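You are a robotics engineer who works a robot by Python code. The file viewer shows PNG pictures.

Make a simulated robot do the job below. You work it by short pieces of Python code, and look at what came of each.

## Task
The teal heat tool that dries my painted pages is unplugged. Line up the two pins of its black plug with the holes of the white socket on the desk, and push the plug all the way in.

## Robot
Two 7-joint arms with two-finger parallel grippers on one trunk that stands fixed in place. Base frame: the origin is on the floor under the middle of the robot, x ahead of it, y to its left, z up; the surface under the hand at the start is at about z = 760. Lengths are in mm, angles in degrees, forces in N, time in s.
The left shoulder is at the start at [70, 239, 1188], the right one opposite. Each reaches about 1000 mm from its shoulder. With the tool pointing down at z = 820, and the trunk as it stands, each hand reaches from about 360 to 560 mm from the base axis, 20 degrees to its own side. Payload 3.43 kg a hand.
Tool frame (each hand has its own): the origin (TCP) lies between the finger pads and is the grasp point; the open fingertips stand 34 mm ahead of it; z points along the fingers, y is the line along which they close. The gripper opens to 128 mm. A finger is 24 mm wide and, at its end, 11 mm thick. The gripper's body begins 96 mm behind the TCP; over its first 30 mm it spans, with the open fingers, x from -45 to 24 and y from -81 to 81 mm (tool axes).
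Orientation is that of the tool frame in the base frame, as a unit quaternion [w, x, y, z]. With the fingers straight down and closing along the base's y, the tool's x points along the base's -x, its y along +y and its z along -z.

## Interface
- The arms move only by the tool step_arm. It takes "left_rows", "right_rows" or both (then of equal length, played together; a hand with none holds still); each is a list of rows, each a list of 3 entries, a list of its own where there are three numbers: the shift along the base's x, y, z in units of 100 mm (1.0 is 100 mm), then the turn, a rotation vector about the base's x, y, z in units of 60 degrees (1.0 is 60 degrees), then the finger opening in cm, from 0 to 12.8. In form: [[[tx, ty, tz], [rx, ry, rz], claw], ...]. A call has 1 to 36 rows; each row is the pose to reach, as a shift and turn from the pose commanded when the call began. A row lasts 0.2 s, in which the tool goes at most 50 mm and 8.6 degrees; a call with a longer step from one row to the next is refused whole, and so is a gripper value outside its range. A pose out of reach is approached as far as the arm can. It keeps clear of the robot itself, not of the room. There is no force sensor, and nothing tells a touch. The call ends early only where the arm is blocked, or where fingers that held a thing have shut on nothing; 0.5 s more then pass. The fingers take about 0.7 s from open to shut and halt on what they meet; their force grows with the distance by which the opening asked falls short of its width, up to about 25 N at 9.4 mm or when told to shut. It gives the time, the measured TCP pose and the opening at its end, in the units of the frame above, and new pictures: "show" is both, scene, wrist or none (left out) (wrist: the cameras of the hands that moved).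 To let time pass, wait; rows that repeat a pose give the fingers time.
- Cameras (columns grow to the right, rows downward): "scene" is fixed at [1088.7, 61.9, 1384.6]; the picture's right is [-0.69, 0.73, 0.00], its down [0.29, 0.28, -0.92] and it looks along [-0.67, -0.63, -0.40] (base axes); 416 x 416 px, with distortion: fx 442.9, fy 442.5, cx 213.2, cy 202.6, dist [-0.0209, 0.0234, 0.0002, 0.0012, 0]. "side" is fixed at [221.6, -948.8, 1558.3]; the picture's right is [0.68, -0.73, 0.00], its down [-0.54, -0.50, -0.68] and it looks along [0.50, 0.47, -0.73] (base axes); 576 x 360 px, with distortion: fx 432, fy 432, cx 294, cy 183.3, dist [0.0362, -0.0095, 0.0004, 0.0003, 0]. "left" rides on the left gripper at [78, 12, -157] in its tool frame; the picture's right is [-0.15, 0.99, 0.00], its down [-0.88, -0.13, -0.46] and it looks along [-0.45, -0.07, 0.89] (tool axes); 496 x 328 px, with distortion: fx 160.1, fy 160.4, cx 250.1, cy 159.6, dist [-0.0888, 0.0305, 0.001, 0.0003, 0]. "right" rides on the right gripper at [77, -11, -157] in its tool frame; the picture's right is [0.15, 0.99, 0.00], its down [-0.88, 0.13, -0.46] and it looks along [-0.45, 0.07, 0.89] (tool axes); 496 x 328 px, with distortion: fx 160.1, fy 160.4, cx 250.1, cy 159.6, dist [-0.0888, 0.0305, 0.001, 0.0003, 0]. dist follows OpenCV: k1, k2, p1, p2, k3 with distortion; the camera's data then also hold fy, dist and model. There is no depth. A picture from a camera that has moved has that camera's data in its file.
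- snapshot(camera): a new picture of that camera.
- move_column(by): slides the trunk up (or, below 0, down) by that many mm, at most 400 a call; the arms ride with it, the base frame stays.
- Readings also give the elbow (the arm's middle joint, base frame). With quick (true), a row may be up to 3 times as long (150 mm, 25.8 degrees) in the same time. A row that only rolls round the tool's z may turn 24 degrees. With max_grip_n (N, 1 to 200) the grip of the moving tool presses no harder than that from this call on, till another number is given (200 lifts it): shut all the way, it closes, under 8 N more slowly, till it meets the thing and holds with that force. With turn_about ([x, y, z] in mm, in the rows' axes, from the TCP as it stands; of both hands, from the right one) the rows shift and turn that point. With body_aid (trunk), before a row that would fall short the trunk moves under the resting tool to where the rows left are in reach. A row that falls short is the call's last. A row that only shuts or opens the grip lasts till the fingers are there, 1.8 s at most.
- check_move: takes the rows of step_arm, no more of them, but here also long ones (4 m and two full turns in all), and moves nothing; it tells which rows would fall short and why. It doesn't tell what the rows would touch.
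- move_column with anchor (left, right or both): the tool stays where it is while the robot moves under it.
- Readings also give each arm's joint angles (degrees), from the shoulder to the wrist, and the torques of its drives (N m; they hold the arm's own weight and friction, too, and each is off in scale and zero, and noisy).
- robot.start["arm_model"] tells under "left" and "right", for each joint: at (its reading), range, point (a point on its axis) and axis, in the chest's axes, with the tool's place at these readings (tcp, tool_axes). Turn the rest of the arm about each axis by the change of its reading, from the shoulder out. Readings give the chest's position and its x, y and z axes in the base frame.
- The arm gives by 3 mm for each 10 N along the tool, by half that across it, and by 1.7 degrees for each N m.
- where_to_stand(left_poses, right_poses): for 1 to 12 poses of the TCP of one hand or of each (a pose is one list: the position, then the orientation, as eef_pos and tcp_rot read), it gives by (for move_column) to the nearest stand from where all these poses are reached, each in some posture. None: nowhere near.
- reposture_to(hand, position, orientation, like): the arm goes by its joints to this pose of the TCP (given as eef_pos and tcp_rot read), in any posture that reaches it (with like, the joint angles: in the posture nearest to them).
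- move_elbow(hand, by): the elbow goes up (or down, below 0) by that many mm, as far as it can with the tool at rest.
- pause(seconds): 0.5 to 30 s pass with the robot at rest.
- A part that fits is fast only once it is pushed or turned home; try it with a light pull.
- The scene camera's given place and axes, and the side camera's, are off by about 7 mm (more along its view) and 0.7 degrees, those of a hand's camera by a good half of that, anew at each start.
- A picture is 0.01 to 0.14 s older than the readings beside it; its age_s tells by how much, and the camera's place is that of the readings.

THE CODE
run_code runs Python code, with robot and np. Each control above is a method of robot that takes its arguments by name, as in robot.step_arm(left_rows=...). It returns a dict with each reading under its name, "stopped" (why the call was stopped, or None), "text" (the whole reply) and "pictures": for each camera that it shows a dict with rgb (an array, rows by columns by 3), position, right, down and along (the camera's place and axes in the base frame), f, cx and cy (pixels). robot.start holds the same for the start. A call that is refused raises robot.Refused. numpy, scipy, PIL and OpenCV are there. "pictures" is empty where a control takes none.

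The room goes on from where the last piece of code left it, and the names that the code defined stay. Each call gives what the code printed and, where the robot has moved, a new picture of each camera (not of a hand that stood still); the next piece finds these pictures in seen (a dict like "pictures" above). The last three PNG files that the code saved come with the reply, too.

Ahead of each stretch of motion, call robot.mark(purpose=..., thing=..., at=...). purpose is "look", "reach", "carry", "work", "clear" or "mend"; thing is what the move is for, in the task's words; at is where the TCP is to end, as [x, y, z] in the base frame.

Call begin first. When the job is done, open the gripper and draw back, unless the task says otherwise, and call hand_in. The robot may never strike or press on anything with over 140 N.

Request:
begin()

```text
The code runs in /workdir/runs/start0.
t: 0.0
left_eef_pos: [593.5, -119.9, 1101.7]
left_tcp_rot: [-0.001, 0.0, 1.0, 0.001]
left_finger_gap: 127.9
left_joint angles: [103.7, -0.8, -86.0, 75.4, -77.7, 96.9, -102.6]
left_joint torques: [28.63, 3.22, 5.69, -1.82, 0.14, -0.1, 0.08]
left_elbow: [483.4, 200.4, 1293.4]
right_eef_pos: [359.3, -525.3, 1110.8]
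right_tcp_rot: [0.0, 0.0, 1.0, 0.001]
right_finger_gap: 128.0
right_joint angles: [17.5, 122.4, -16.5, 122.5, 118.3, -76.9, 19.5]
right_joint torques: [5.45, 20.36, 8.08, -4.37, 0.05, -0.06, 0.06]
right_elbow: [32.6, -605.6, 1408.6]
trunk travel left (down, up): [-668.0, 272.0]
chest position: [3.2, -3.3, 1186.7]
chest axes: [[1.0, 0.0, -0.0032], [0.0, 1.0, 0.0023], [0.0032, -0.0023, 1.0]]
at 0 s; pictures: scene, right, left, side
```

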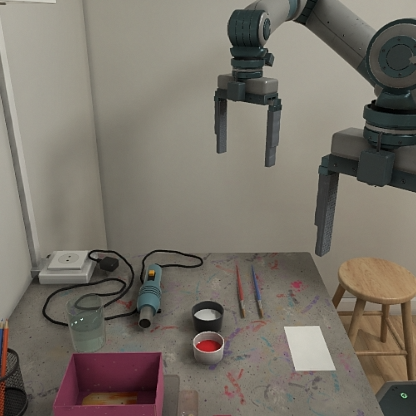

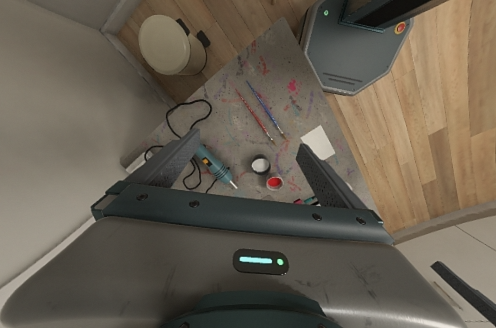

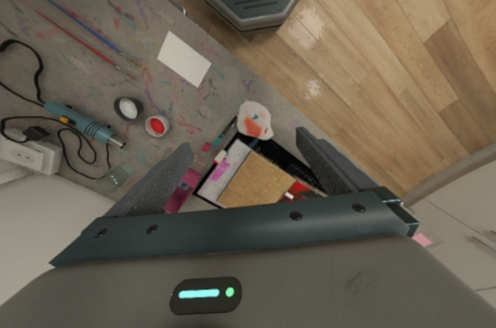

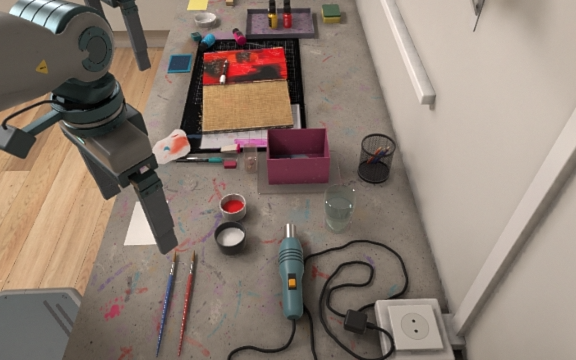

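```python
from PIL import Image
import cv2, json
S=robot.start
print({k:v for k,v in S.items() if k not in('pictures','text')})
for k,p in S['pictures'].items():
    print(k,{a:b for a,b in p.items() if a!='rgb'})
def crop(p,box,s,name):
    im=Image.fromarray(np.asarray(p['rgb']).astype('uint8')).crop(box)
    im=im.resize((im.width*s,im.height*s),Image.BICUBIC); im.save(name)
P=S['pictures']
crop(P['side'],(310,250,480,360),6,'a.png')
crop(P['scene'],(25,230,155,330),8,'b.png')
crop(P['left'],(0,90,130,200),8,'c.png')
```

```text
{'stopped': None, 't': 0.0, 'left_eef_pos': [593.5, -119.9, 1101.7], 'left_tcp_rot': [-0.001, 0.0, 1.0, 0.001], 'left_finger_gap': 127.9, 'left_joint angles': [103.7, -0.8, -86.0, 75.4, -77.7, 96.9, -102.6], 'left_joint torques': [28.63, 3.22, 5.69, -1.82, 0.14, -0.1, 0.08], 'left_elbow': [483.4, 200.4, 1293.4], 'right_eef_pos': [359.3, -525.3, 1110.8], 'right_tcp_rot': [0.0, 0.0, 1.0, 0.001], 'right_finger_gap': 128.0, 'right_joint angles': [17.5, 122.4, -16.5, 122.5, 118.3, -76.9, 19.5], 'right_joint torques': [5.45, 20.36, 8.08, -4.37, 0.05, -0.06, 0.06], 'right_elbow': [32.6, -605.6, 1408.6], 'trunk travel left (down, up)': [-668.0, 272.0], 'chest position': [3.2, -3.3, 1186.7], 'chest axes': [[1.0, 0.0, -0.0032], [0.0, 1.0, 0.0023], [0.0032, -0.0023, 1.0]], 'arm_model': {'left': {'at': [103.71, -0.77, -85.98, 75.39, -77.7, 96.95, -102.6], 'range': [[-66.0, 170.0], [-23.0, 147.0], [-147.0, 147.0], [2.0, 144.0], [-164.0, 164.0], [-115.0, 115.0], [-172.0, 172.0]], 'point': [[66.3, 166.0, 0.2], [66.3, 242.2, 0.0], [191.0, 240.5, 30.9], [481.1, 204.1, 105.1], [535.3, 107.6, 125.6], [584.7, -114.0, 154.4], [585.0, -114.2, 99.4]], 'axis': [[0.0, -1.0, 0.0023], [-0.2401, 0.0023, 0.9707], [-0.9707, 0.0129, -0.2401], [0.2386, -0.0724, -0.9684], [-0.2159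, 0.9683, -0.1255], [0.9759, 0.2181, 0.0042], [-0.0051, 0.0036, 1.0]], 'slides': [False, False, False, False, False, False, False], 'tcp': [585.9, -114.9, -81.6], 'tool_axes': [[-1.0, 0.0001, -0.0051], [0.0001, 1.0, -0.0036], [0.0051, -0.0036, -1.0]]}, 'right': {'at': [17.5, 122.4, -16.48, 122.46, 118.28, -76.95, 19.51], 'range': [[-66.0, 170.0], [-23.0, 147.0], [-147.0, 147.0], [2.0, 144.0], [-164.0, 164.0], [-115.0, 115.0], [-172.0, 172.0]], 'point': [[66.3, -160.5, 0.9], [66.3, -236.7, 1.1], [45.3, -345.0, 67.0], [28.7, -602.9, 222.7], [140.6, -593.8, 214.1], [351.1, -519.5, 163.3], [351.4, -519.7, 108.3]], 'axis': [[0.0, -1.0, 0.0023], [-0.9528, -0.0007, -0.3037], [-0.1627, -0.8432, 0.5124], [0.0244, 0.5158, 0.8564], [0.9196, 0.3244, -0.2216], [0.3337, -0.9426, 0.0049], [0.0058, -0.0032, -1.0]], 'slides': [False, False, False, False, False, False, False], 'tcp': [352.4, -520.3, -72.7], 'tool_axes': [[-1.0, 0.0001, -0.0058], [0.0002, 1.0, -0.0032], [0.0058, -0.0032, -1.0]]}}}
scene {'position': array([1088.7,   61.9, 1384.6]), 'right': array([-0.6853,  0.7282,  0.    ]), 'down': array([ 0.2925,  0.2752, -0.9158]), 'along': array([-0.6669, -0.6276, -0.4016]), 'f': 442.9, 'cx': 213.2, 'cy': 202.6, 'fy': 442.5, 'dist': array([-0.0209,  0.0234,  0.0002,  0.0012,  0.    ]), 'model': 'radial', 'age_s': 0.036}
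right {'position': array([ 280.9, -537. , 1267.5]), 'right': array([-0.1464,  0.9892,  0.0018]), 'down': array([0.8808, 0.1295, 0.4554]), 'along': array([ 0.4503,  0.0682, -0.8903]), 'f': 160.1, 'cx': 250.1, 'cy': 159.6, 'fy': 160.4, 'dist': array([-0.0888,  0.0305,  0.001 ,  0.0003,  0.    ]), 'model': 'radial', 'age_s': 0.019}
left {'position': array([ 515.4, -108.4, 1257.7]), 'right': array([0.1472, 0.9891, 0.0014]), 'down': array([ 0.8811, -0.1318,  0.4543]), 'along': array([ 0.4495, -0.0657, -0.8908]), 'f': 160.1, 'cx': 250.1, 'cy': 159.6, 'fy': 160.4, 'dist': array([-0.0888,  0.0305,  0.001 ,  0.0003,  0.    ]), 'model': 'radial', 'age_s': 0.021}
side {'position': array([ 221.6, -948.8, 1558.3]), 'right': array([ 0.68  , -0.7332,  0.    ]), 'down': array([-0.535 , -0.4961, -0.6839]), 'along': array([ 0.5014,  0.465 , -0.7296]), 'f': 432.0, 'cx': 294.0, 'cy': 183.3, 'fy': 432.0, 'dist': array([ 0.0362, -0.0095,  0.0004,  0.0003,  0.    ]), 'model': 'radial', 'age_s': 0.041}
at 0 s; pictures: a.png, b.png, c.png
```

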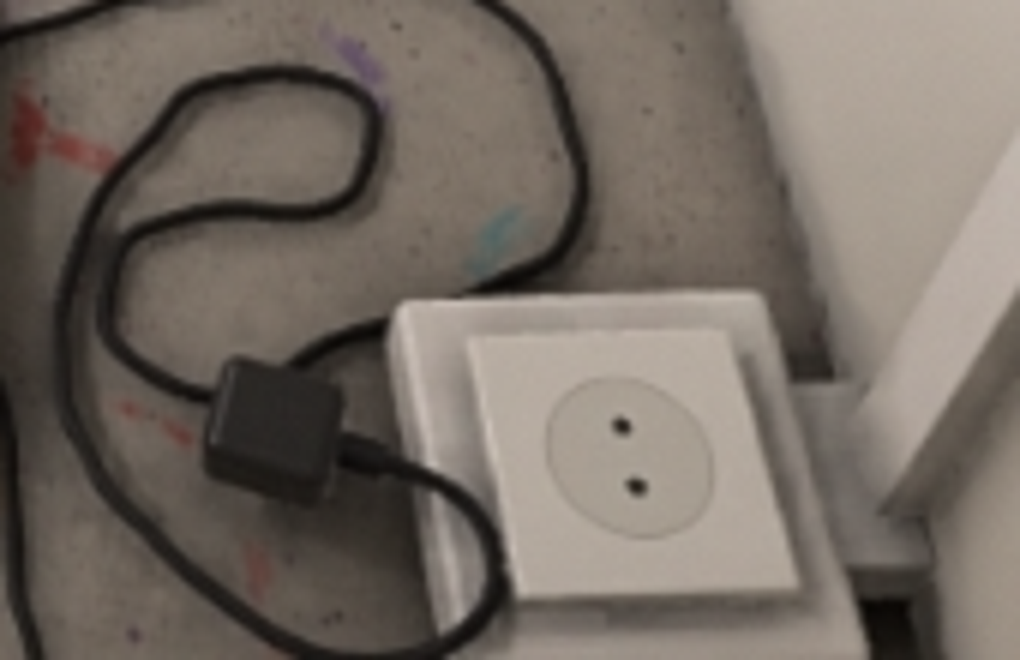

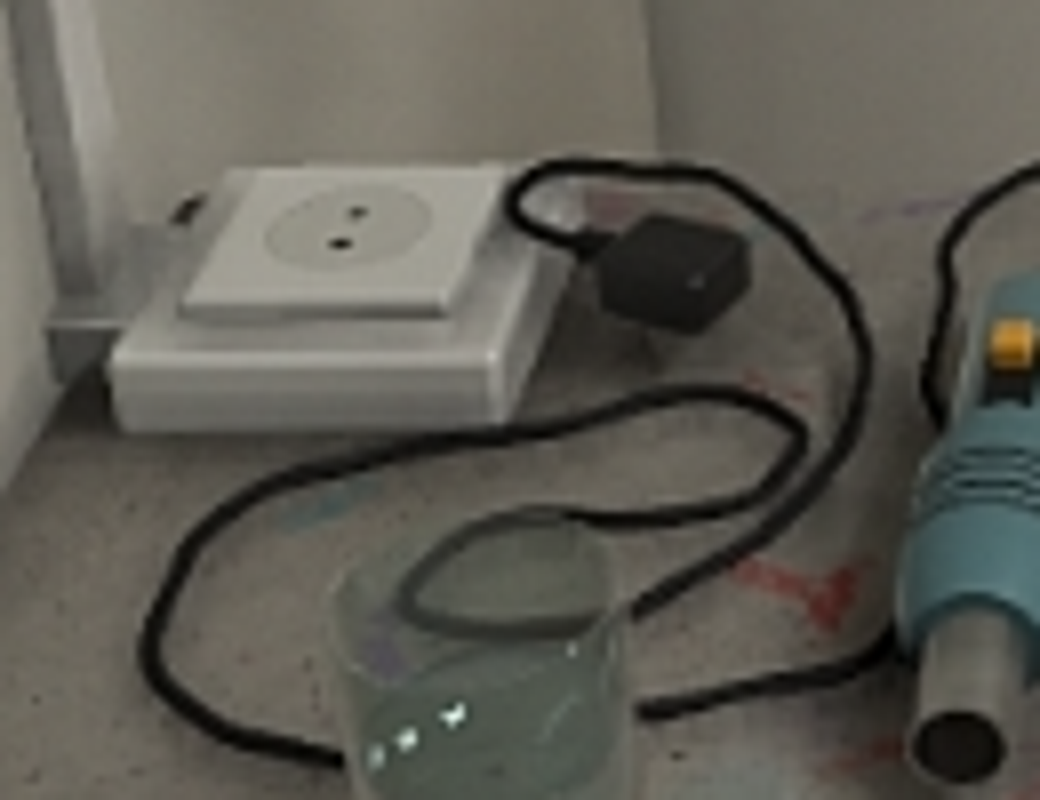

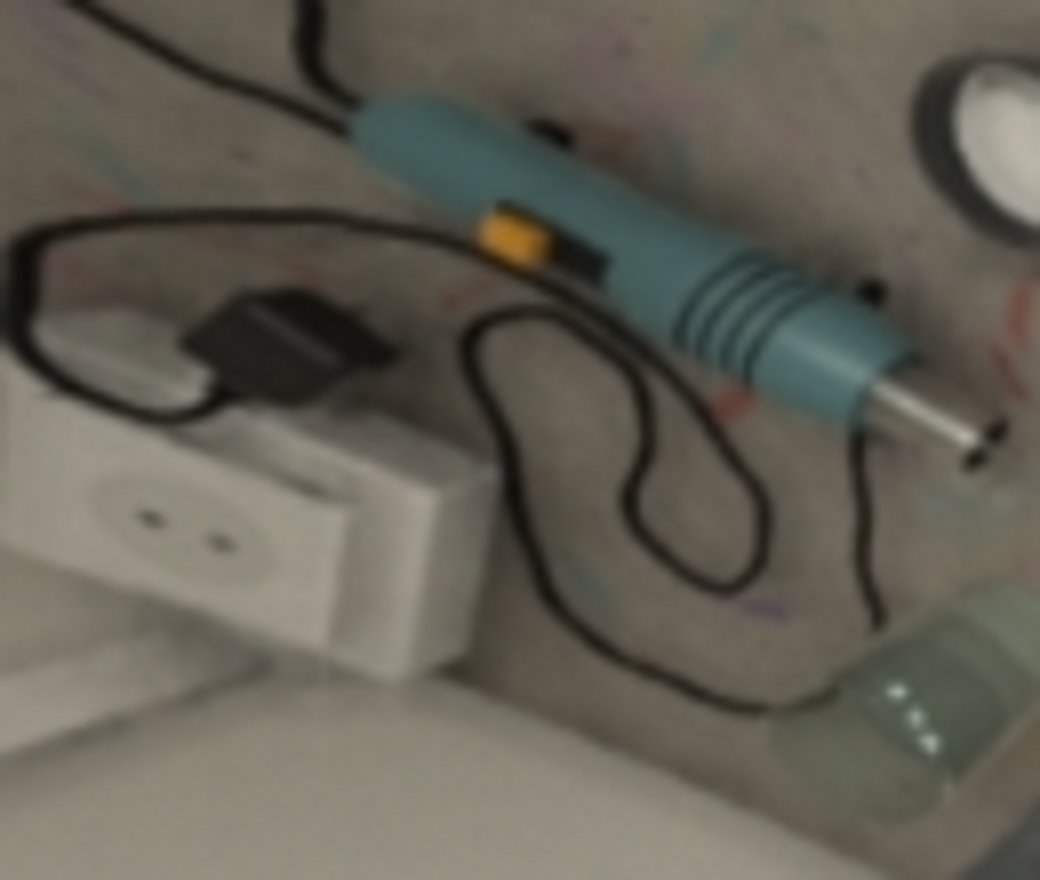

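```python
from scipy.spatial.transform import Rotation as R
np.set_printoptions(precision=2,suppress=True)
def K(p): return np.array([[p['f'],0,p['cx']],[0,p.get('fy',p['f']),p['cy']],[0,0,1.]])
def Rc(p): return np.array([p['right'],p['down'],p['along']],float)
def ray(p,uv):
    n=cv2.undistortPointsIter(np.array([[uv]],float),K(p),np.array(p['dist'],float),None,None,(3,100,1e-9))[0,0]
    d=Rc(p).T@np.array([n[0],n[1],1]); return np.array(p['position'],float),d/np.linalg.norm(d)
def proj(p,X):
    X=np.atleast_2d(X).astype(float); Xc=(X-p['position'])@Rc(p).T
    return cv2.projectPoints(Xc,np.zeros(3),np.zeros(3),K(p),np.array(p['dist'],float))[0][:,0]
def onz(p,uv,z):
    o,d=ray(p,uv); return o+d*(z-o[2])/d[2]
def tri(obs):
    A=np.zeros((3,3));b=np.zeros(3);rs=[]
    for p,uv in obs:
        o,d=ray(p,uv);M=np.eye(3)-np.outer(d,d);A+=M;b+=M@o;rs.append((o,M))
    X=np.linalg.solve(A,b); return X,np.array([np.linalg.norm(M@(X-o)) for o,M in rs])
def un(box,s): return lambda x,y:(box[0]+(x+.5)/s-.5,box[1]+(y+.5)/s-.5)
a=un((310,250),6);b=un((25,230),8);c=un((0,90),8)
sd,sc,lf,rt=P['side'],P['scene'],P['left'],P['right']
for n,o in {'hole far(+)':[(sd,a(622,426)),(sc,b(341,243)),(lf,c(221,542))],
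 'hole near':[(sd,a(638,487)),(sc,b(359,212)),(lf,c(151,519))],
 'plate c1':[(sd,a(470,338)),(sc,b(447,305)),(lf,c(345,512))],
 'plate c2':[(sd,a(726,331)),(sc,b(182,302)),(lf,c(328,645))],
 'plate c3':[(sd,a(800,588)),(sc,b(235,168))],
 'plate c4':[(sd,a(517,596)),(sc,b(503,167))],
 'relief':[(sd,a(345,450)),(sc,b(603,247)),(lf,c(230,385))],
 'plug ctr':[(sd,a(275,430)),(sc,b(675,272)),(lf,c(290,345))],
 'switch':[(sd,(291.5,283)),(sc,b(1012,338)),(lf,c(513,238))],
 'red stain':[(sd,a(30,140)),(sc,b(828,595))],
 }.items(): print(n,*tri(o), tri(o[:2])[0])
crop(sd,(335,300,385,345),20,'a.png');crop(sc,(90,248,130,283),24,'b.png');crop(rt,(110,90,250,210),7,'c.png')
```

```text
hole far(+) [ 632.88 -866.85  804.93] [3.97 6.96 8.17] [ 638.46 -864.57  803.49]
hole near [ 619.46 -880.32  805.24] [3.62 6.48 7.7 ] [ 624.69 -878.22  803.44]
plate c1 [ 627.2  -815.95  801.88] [3.76 6.59 7.67] [ 632.51 -813.47  800.09]
plate c2 [ 683.99 -873.36  802.27] [3.88 6.5  7.62] [ 689.14 -871.19  801.73]
plate c3 [ 635.15 -930.96  801.95] [6.26 6.26] [ 635.15 -930.96  801.95]
plate c4 [ 574.4  -870.96  801.65] [4.09 4.09] [ 574.4  -870.96  801.65]
relief [ 572.49 -810.15  802.1 ] [4.41 8.47 7.96] [ 577.76 -807.58  799.06]
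plug ctr [ 562.54 -788.41  796.7 ] [4.07 6.91 8.45] [ 568.3  -786.08  795.05]
switch [ 533.5  -655.44  816.06] [3.48 6.31 6.14] [ 537.87 -653.43  815.04]
red stain [ 610.84 -651.84  762.67] [3.57 3.57] [ 610.84 -651.84  762.67]
at 0 s; pictures: a.png, b.png, c.png
```

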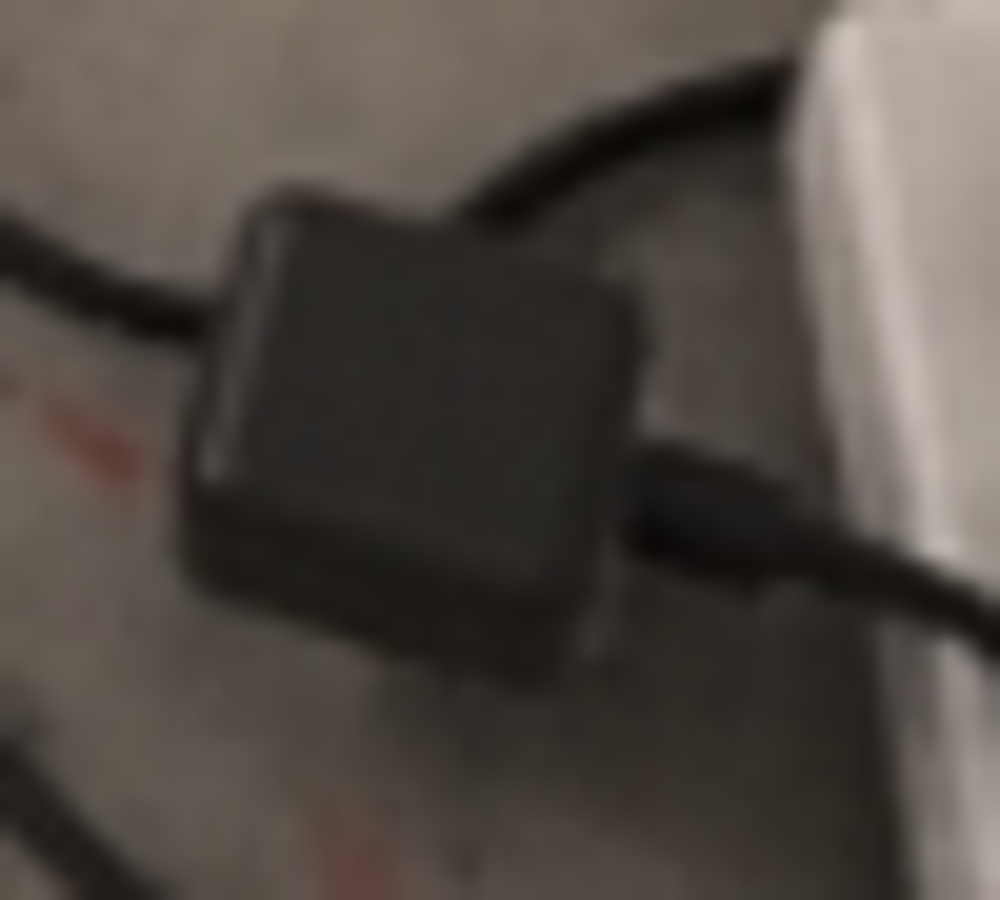

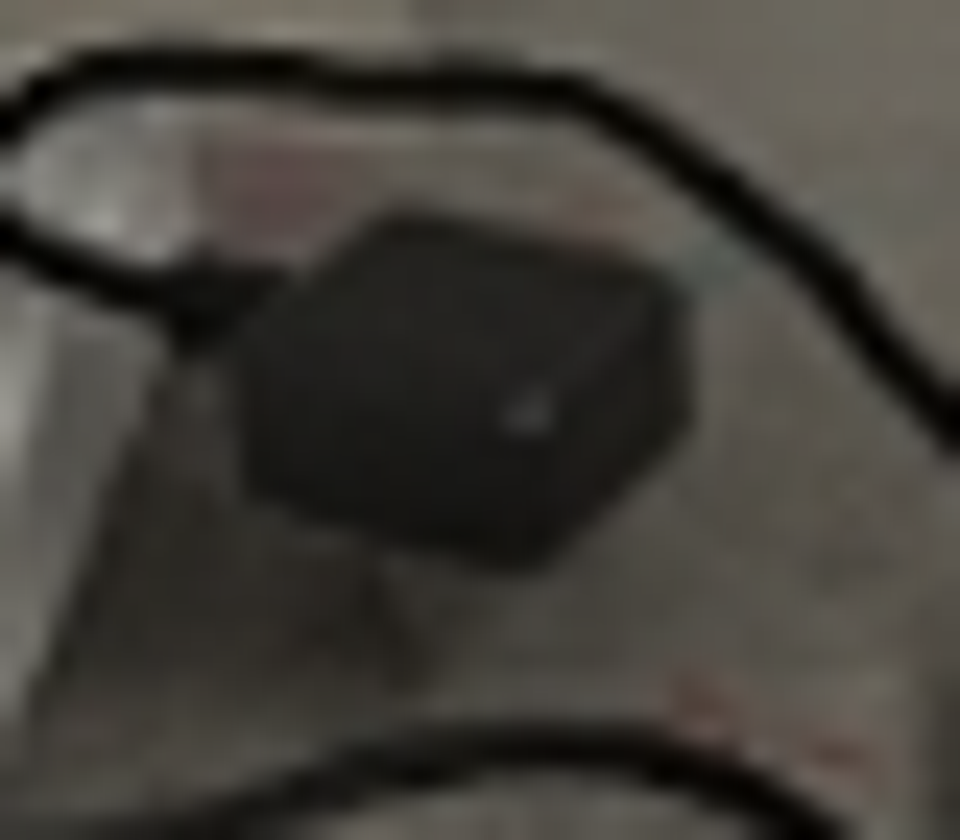

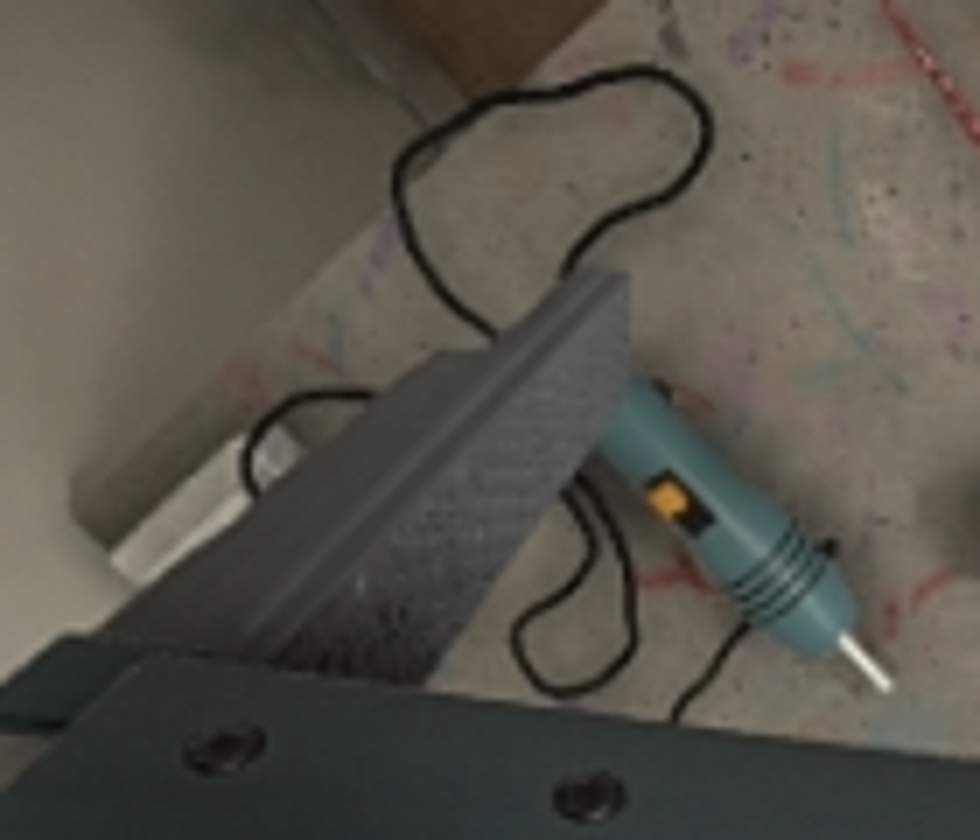

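```python
def cropg(p,box,s,name,g=0.5,hi=255,lo=0):
    x=np.asarray(p['rgb']).astype(float)[box[1]:box[3],box[0]:box[2]]
    x=cv2.resize(x,None,fx=s,fy=s,interpolation=cv2.INTER_CUBIC)
    x=(np.clip((x-lo)/(hi-lo),0,1)**g*255).astype('uint8'); Image.fromarray(x).save(name); return x
def avg(cam,n=8):
    ps=[robot.snapshot(camera=cam)['pictures'][cam] for i in range(n)]
    p=dict(ps[-1]); p['rgb']=np.mean([np.asarray(q['rgb'],float) for q in ps],0)
    p['sd']=np.std([np.asarray(q['rgb'],float) for q in ps],0).mean(); return p
sd0,sc0,lf0,rt0=[avg(k,6) for k in('side','scene','left','right')]
print([p['sd'] for p in (sd0,sc0,lf0,rt0)])
cropg(sd0,(335,300,385,345),20,'a.png',.7,120,10);cropg(sc0,(90,248,130,283),24,'b.png',.7,110,10);cropg(lf0,(15,115,60,152),22,'c.png',.7,120,10)
```

```text
[np.float64(0.7445607593487895), np.float64(0.686526371634093), np.float64(1.711138826248221), np.float64(3.4846813887537746)]
at 0 s; pictures: a.png, b.png, c.png
```

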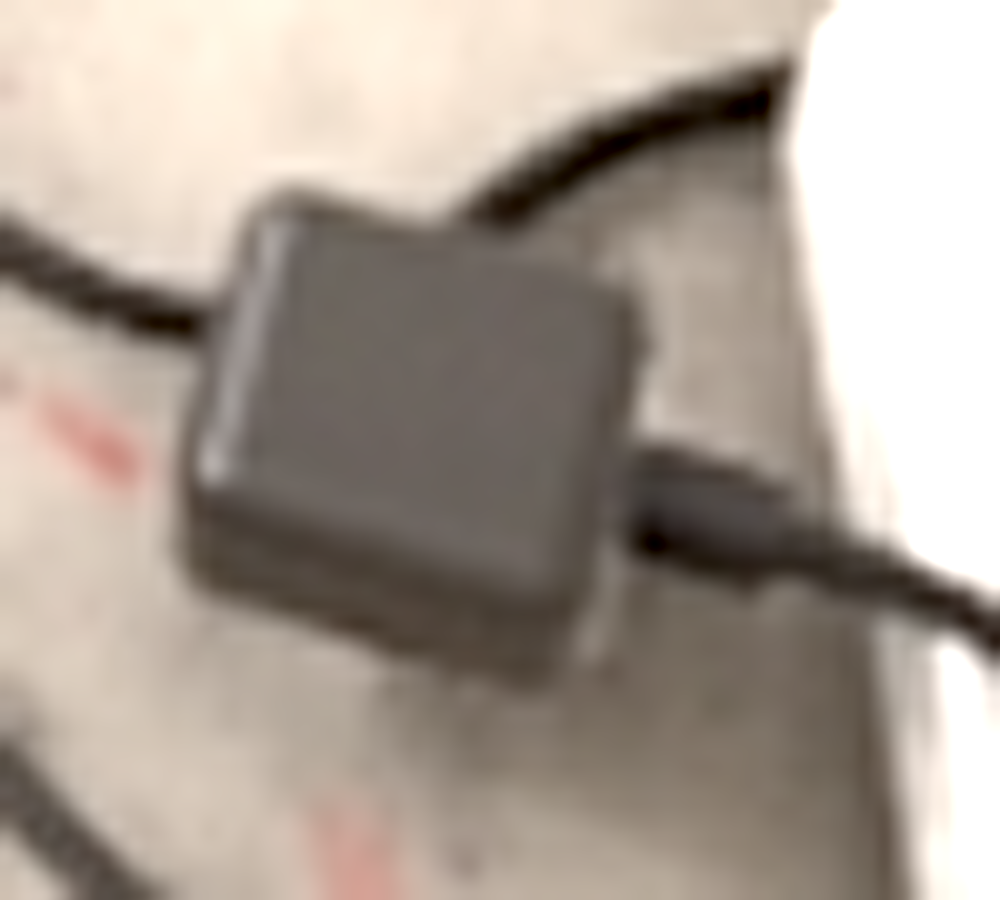

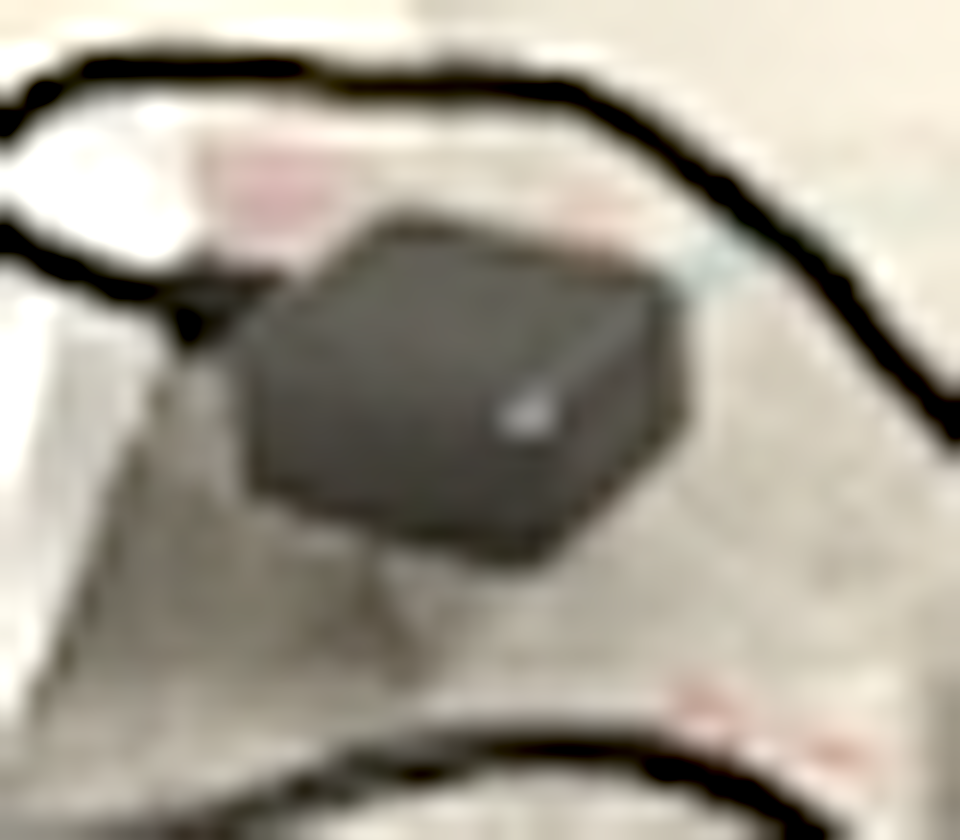

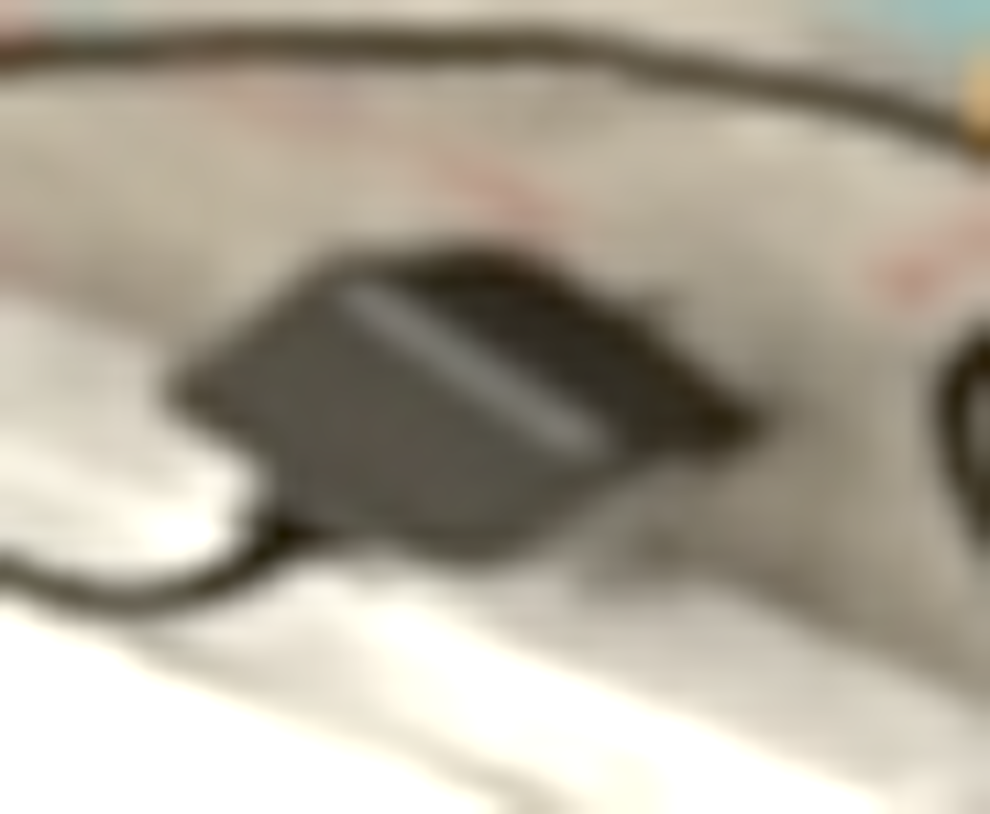

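```python
cropg(sd0,(100,120,480,360),4,'a.png',.8);cropg(sc0,(0,130,360,416),4,'b.png',.8);cropg(rt0,(120,10,360,210),6,'c.png',.8)
```

```text
at 0 s; pictures: a.png, b.png, c.png
```

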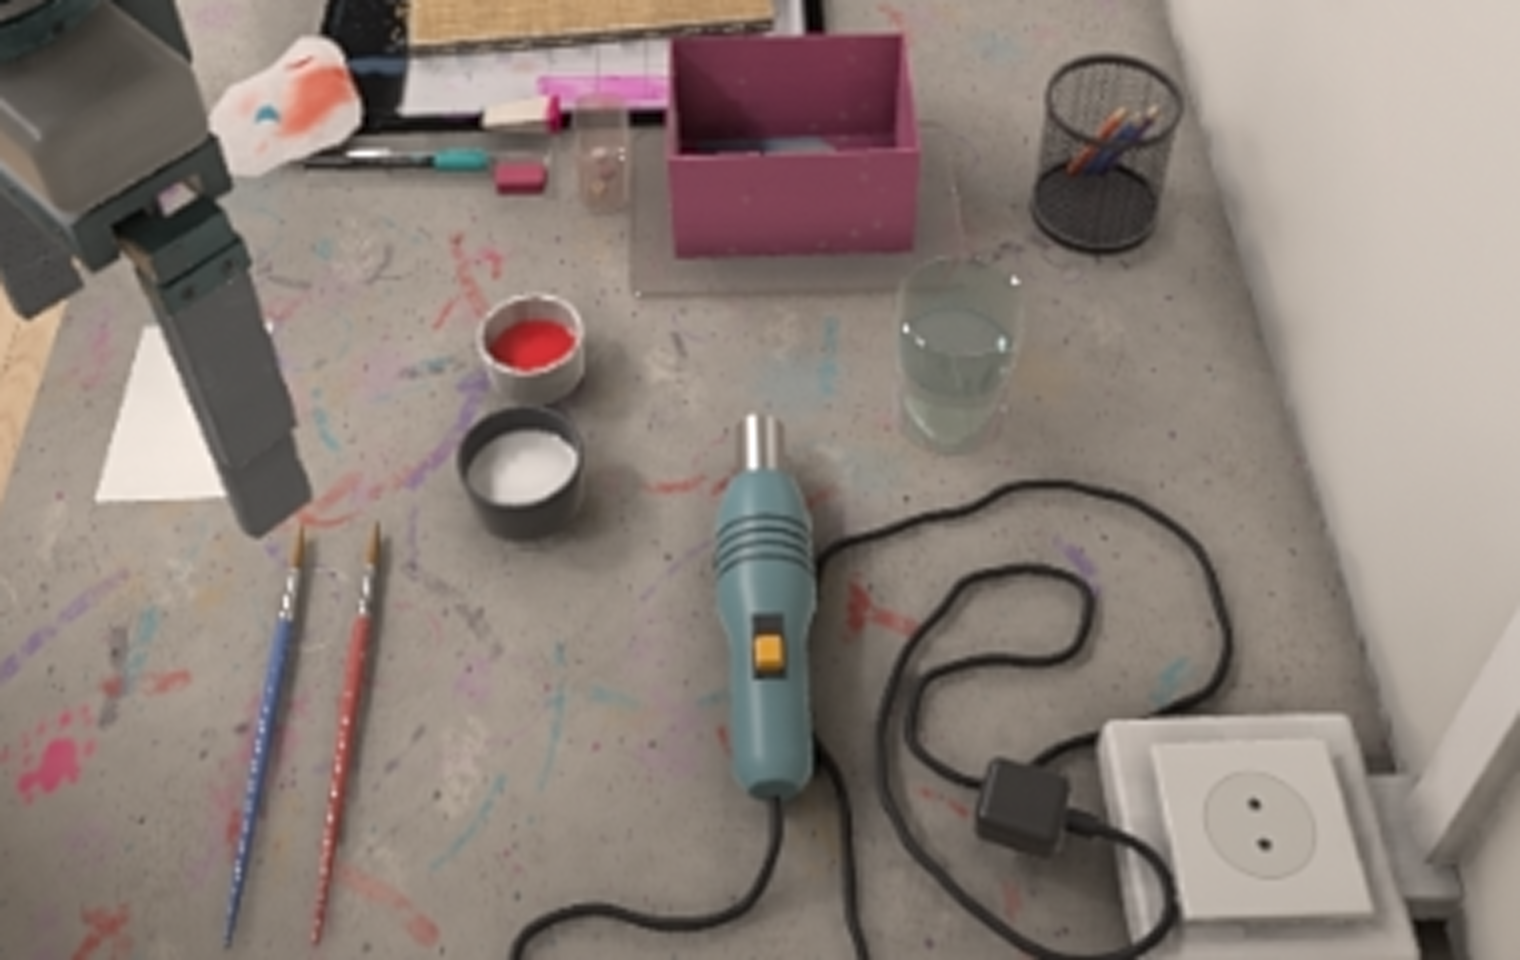

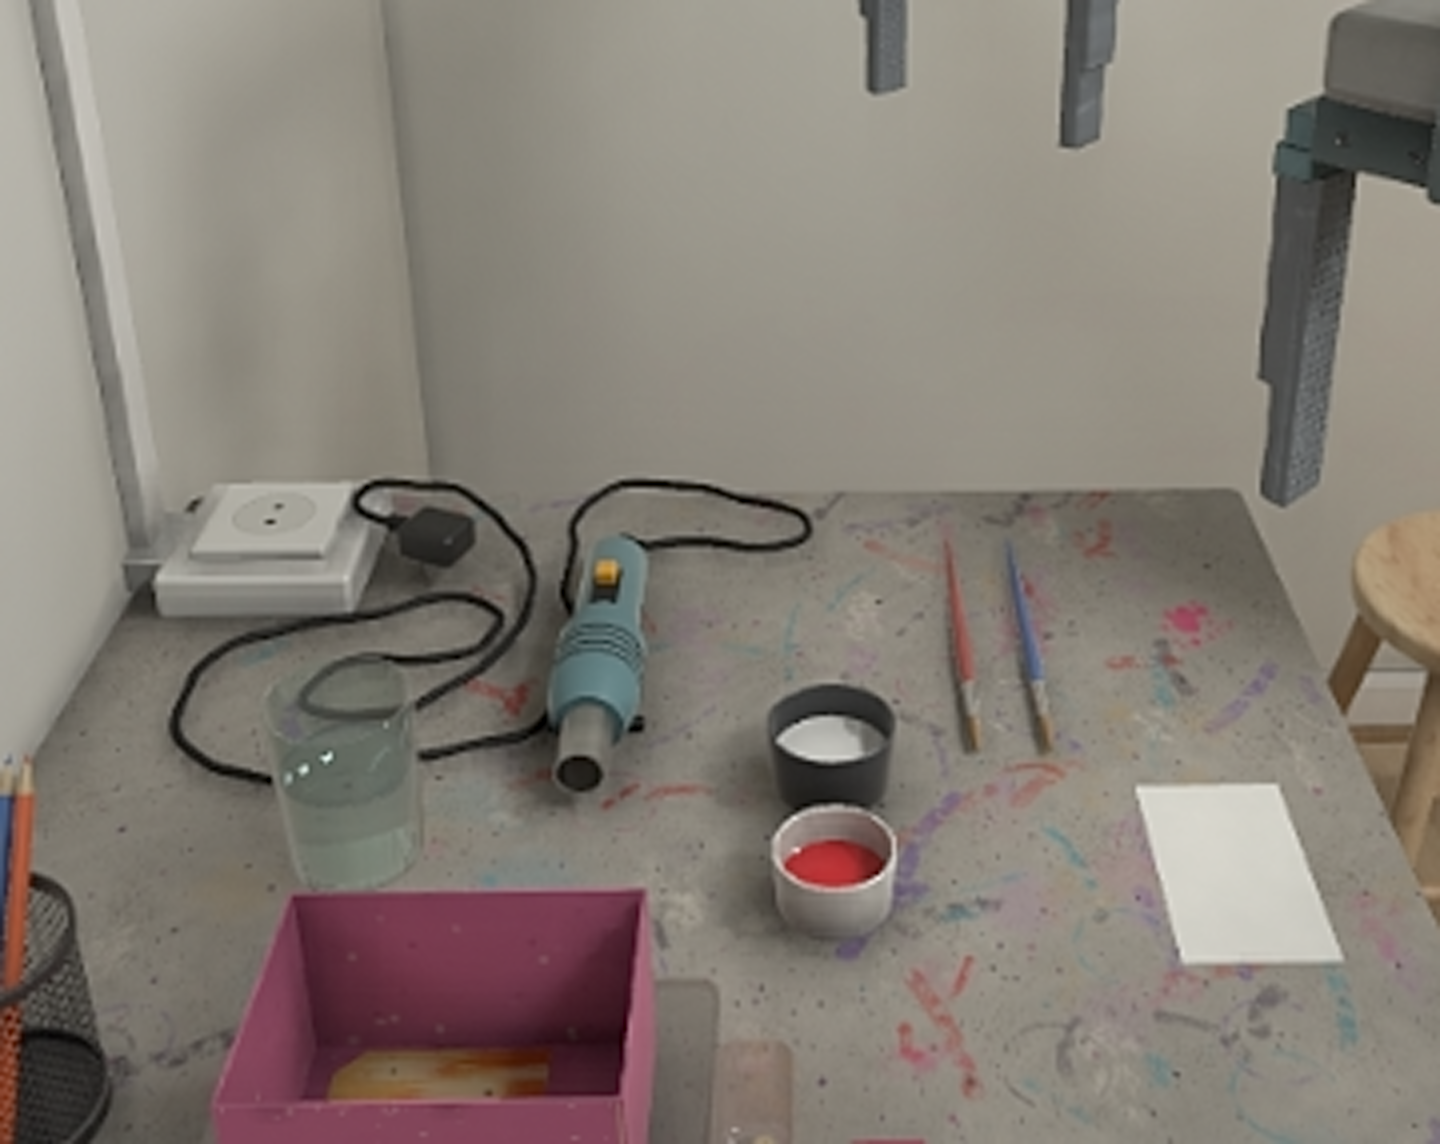

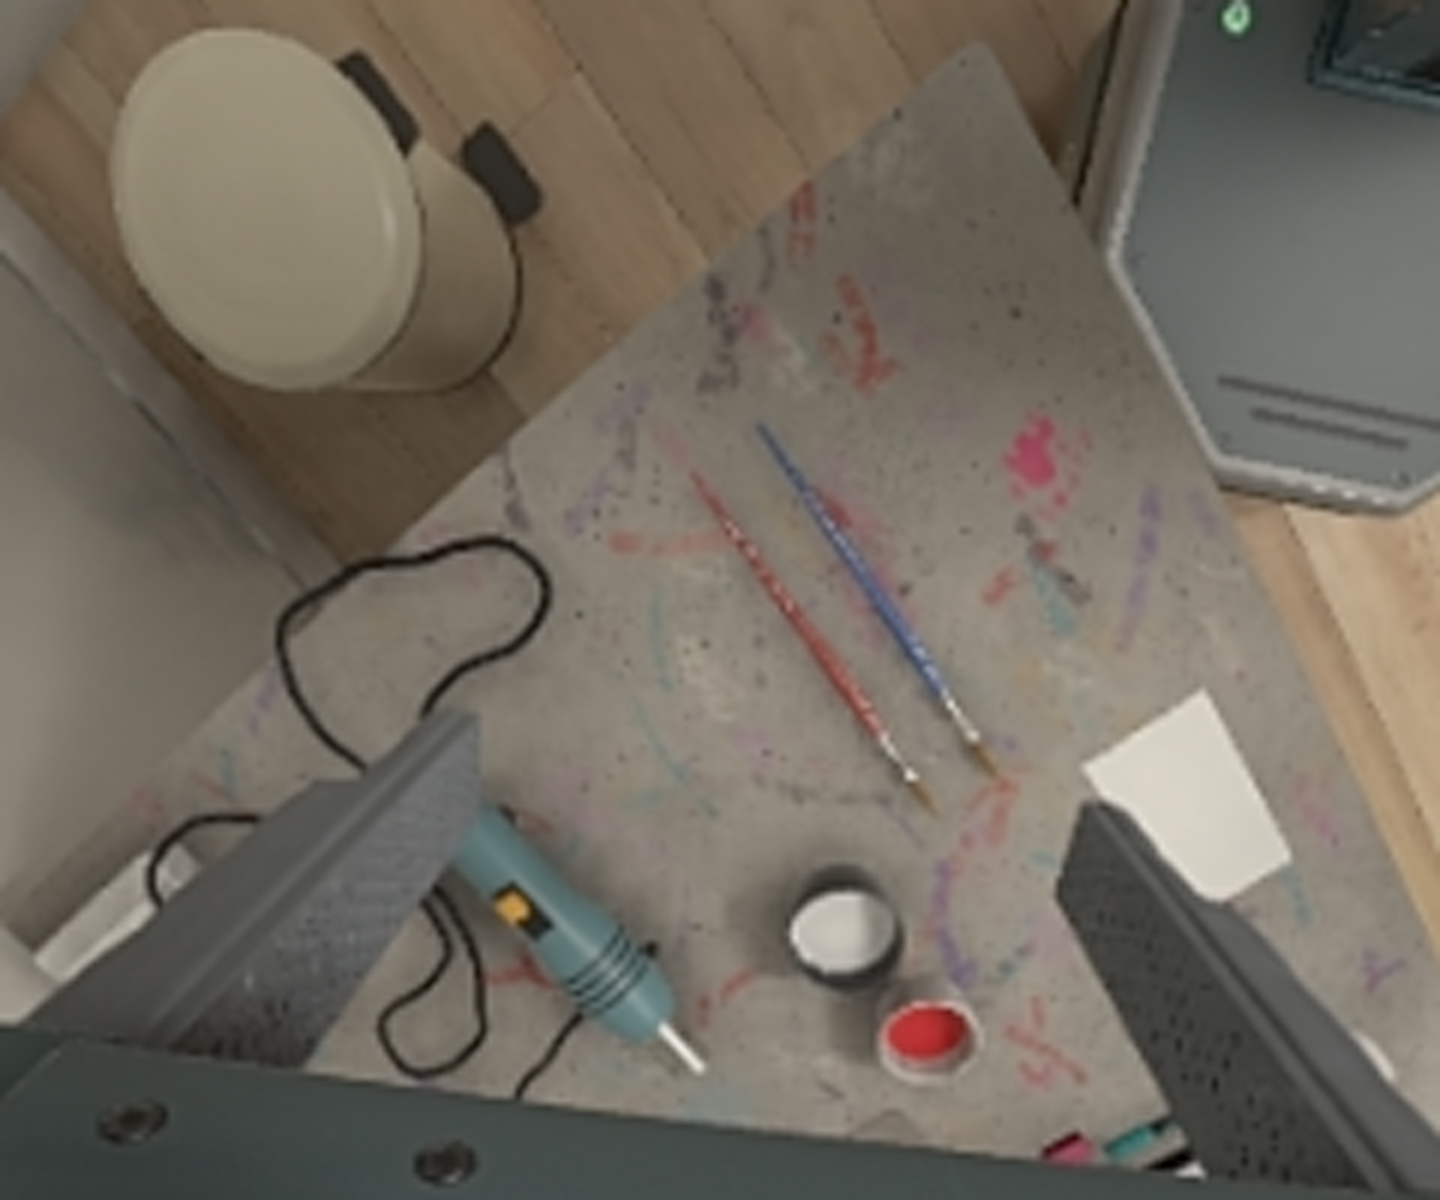

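```python
cropg(lf0,(0,0,260,210),5,'a.png',.8);cropg(sc0,(200,80,345,270),6,'b.png',.8);cropg(sd0,(100,160,200,270),9,'c.png',.8)
```

```text
at 0 s; pictures: a.png, b.png, c.png
```

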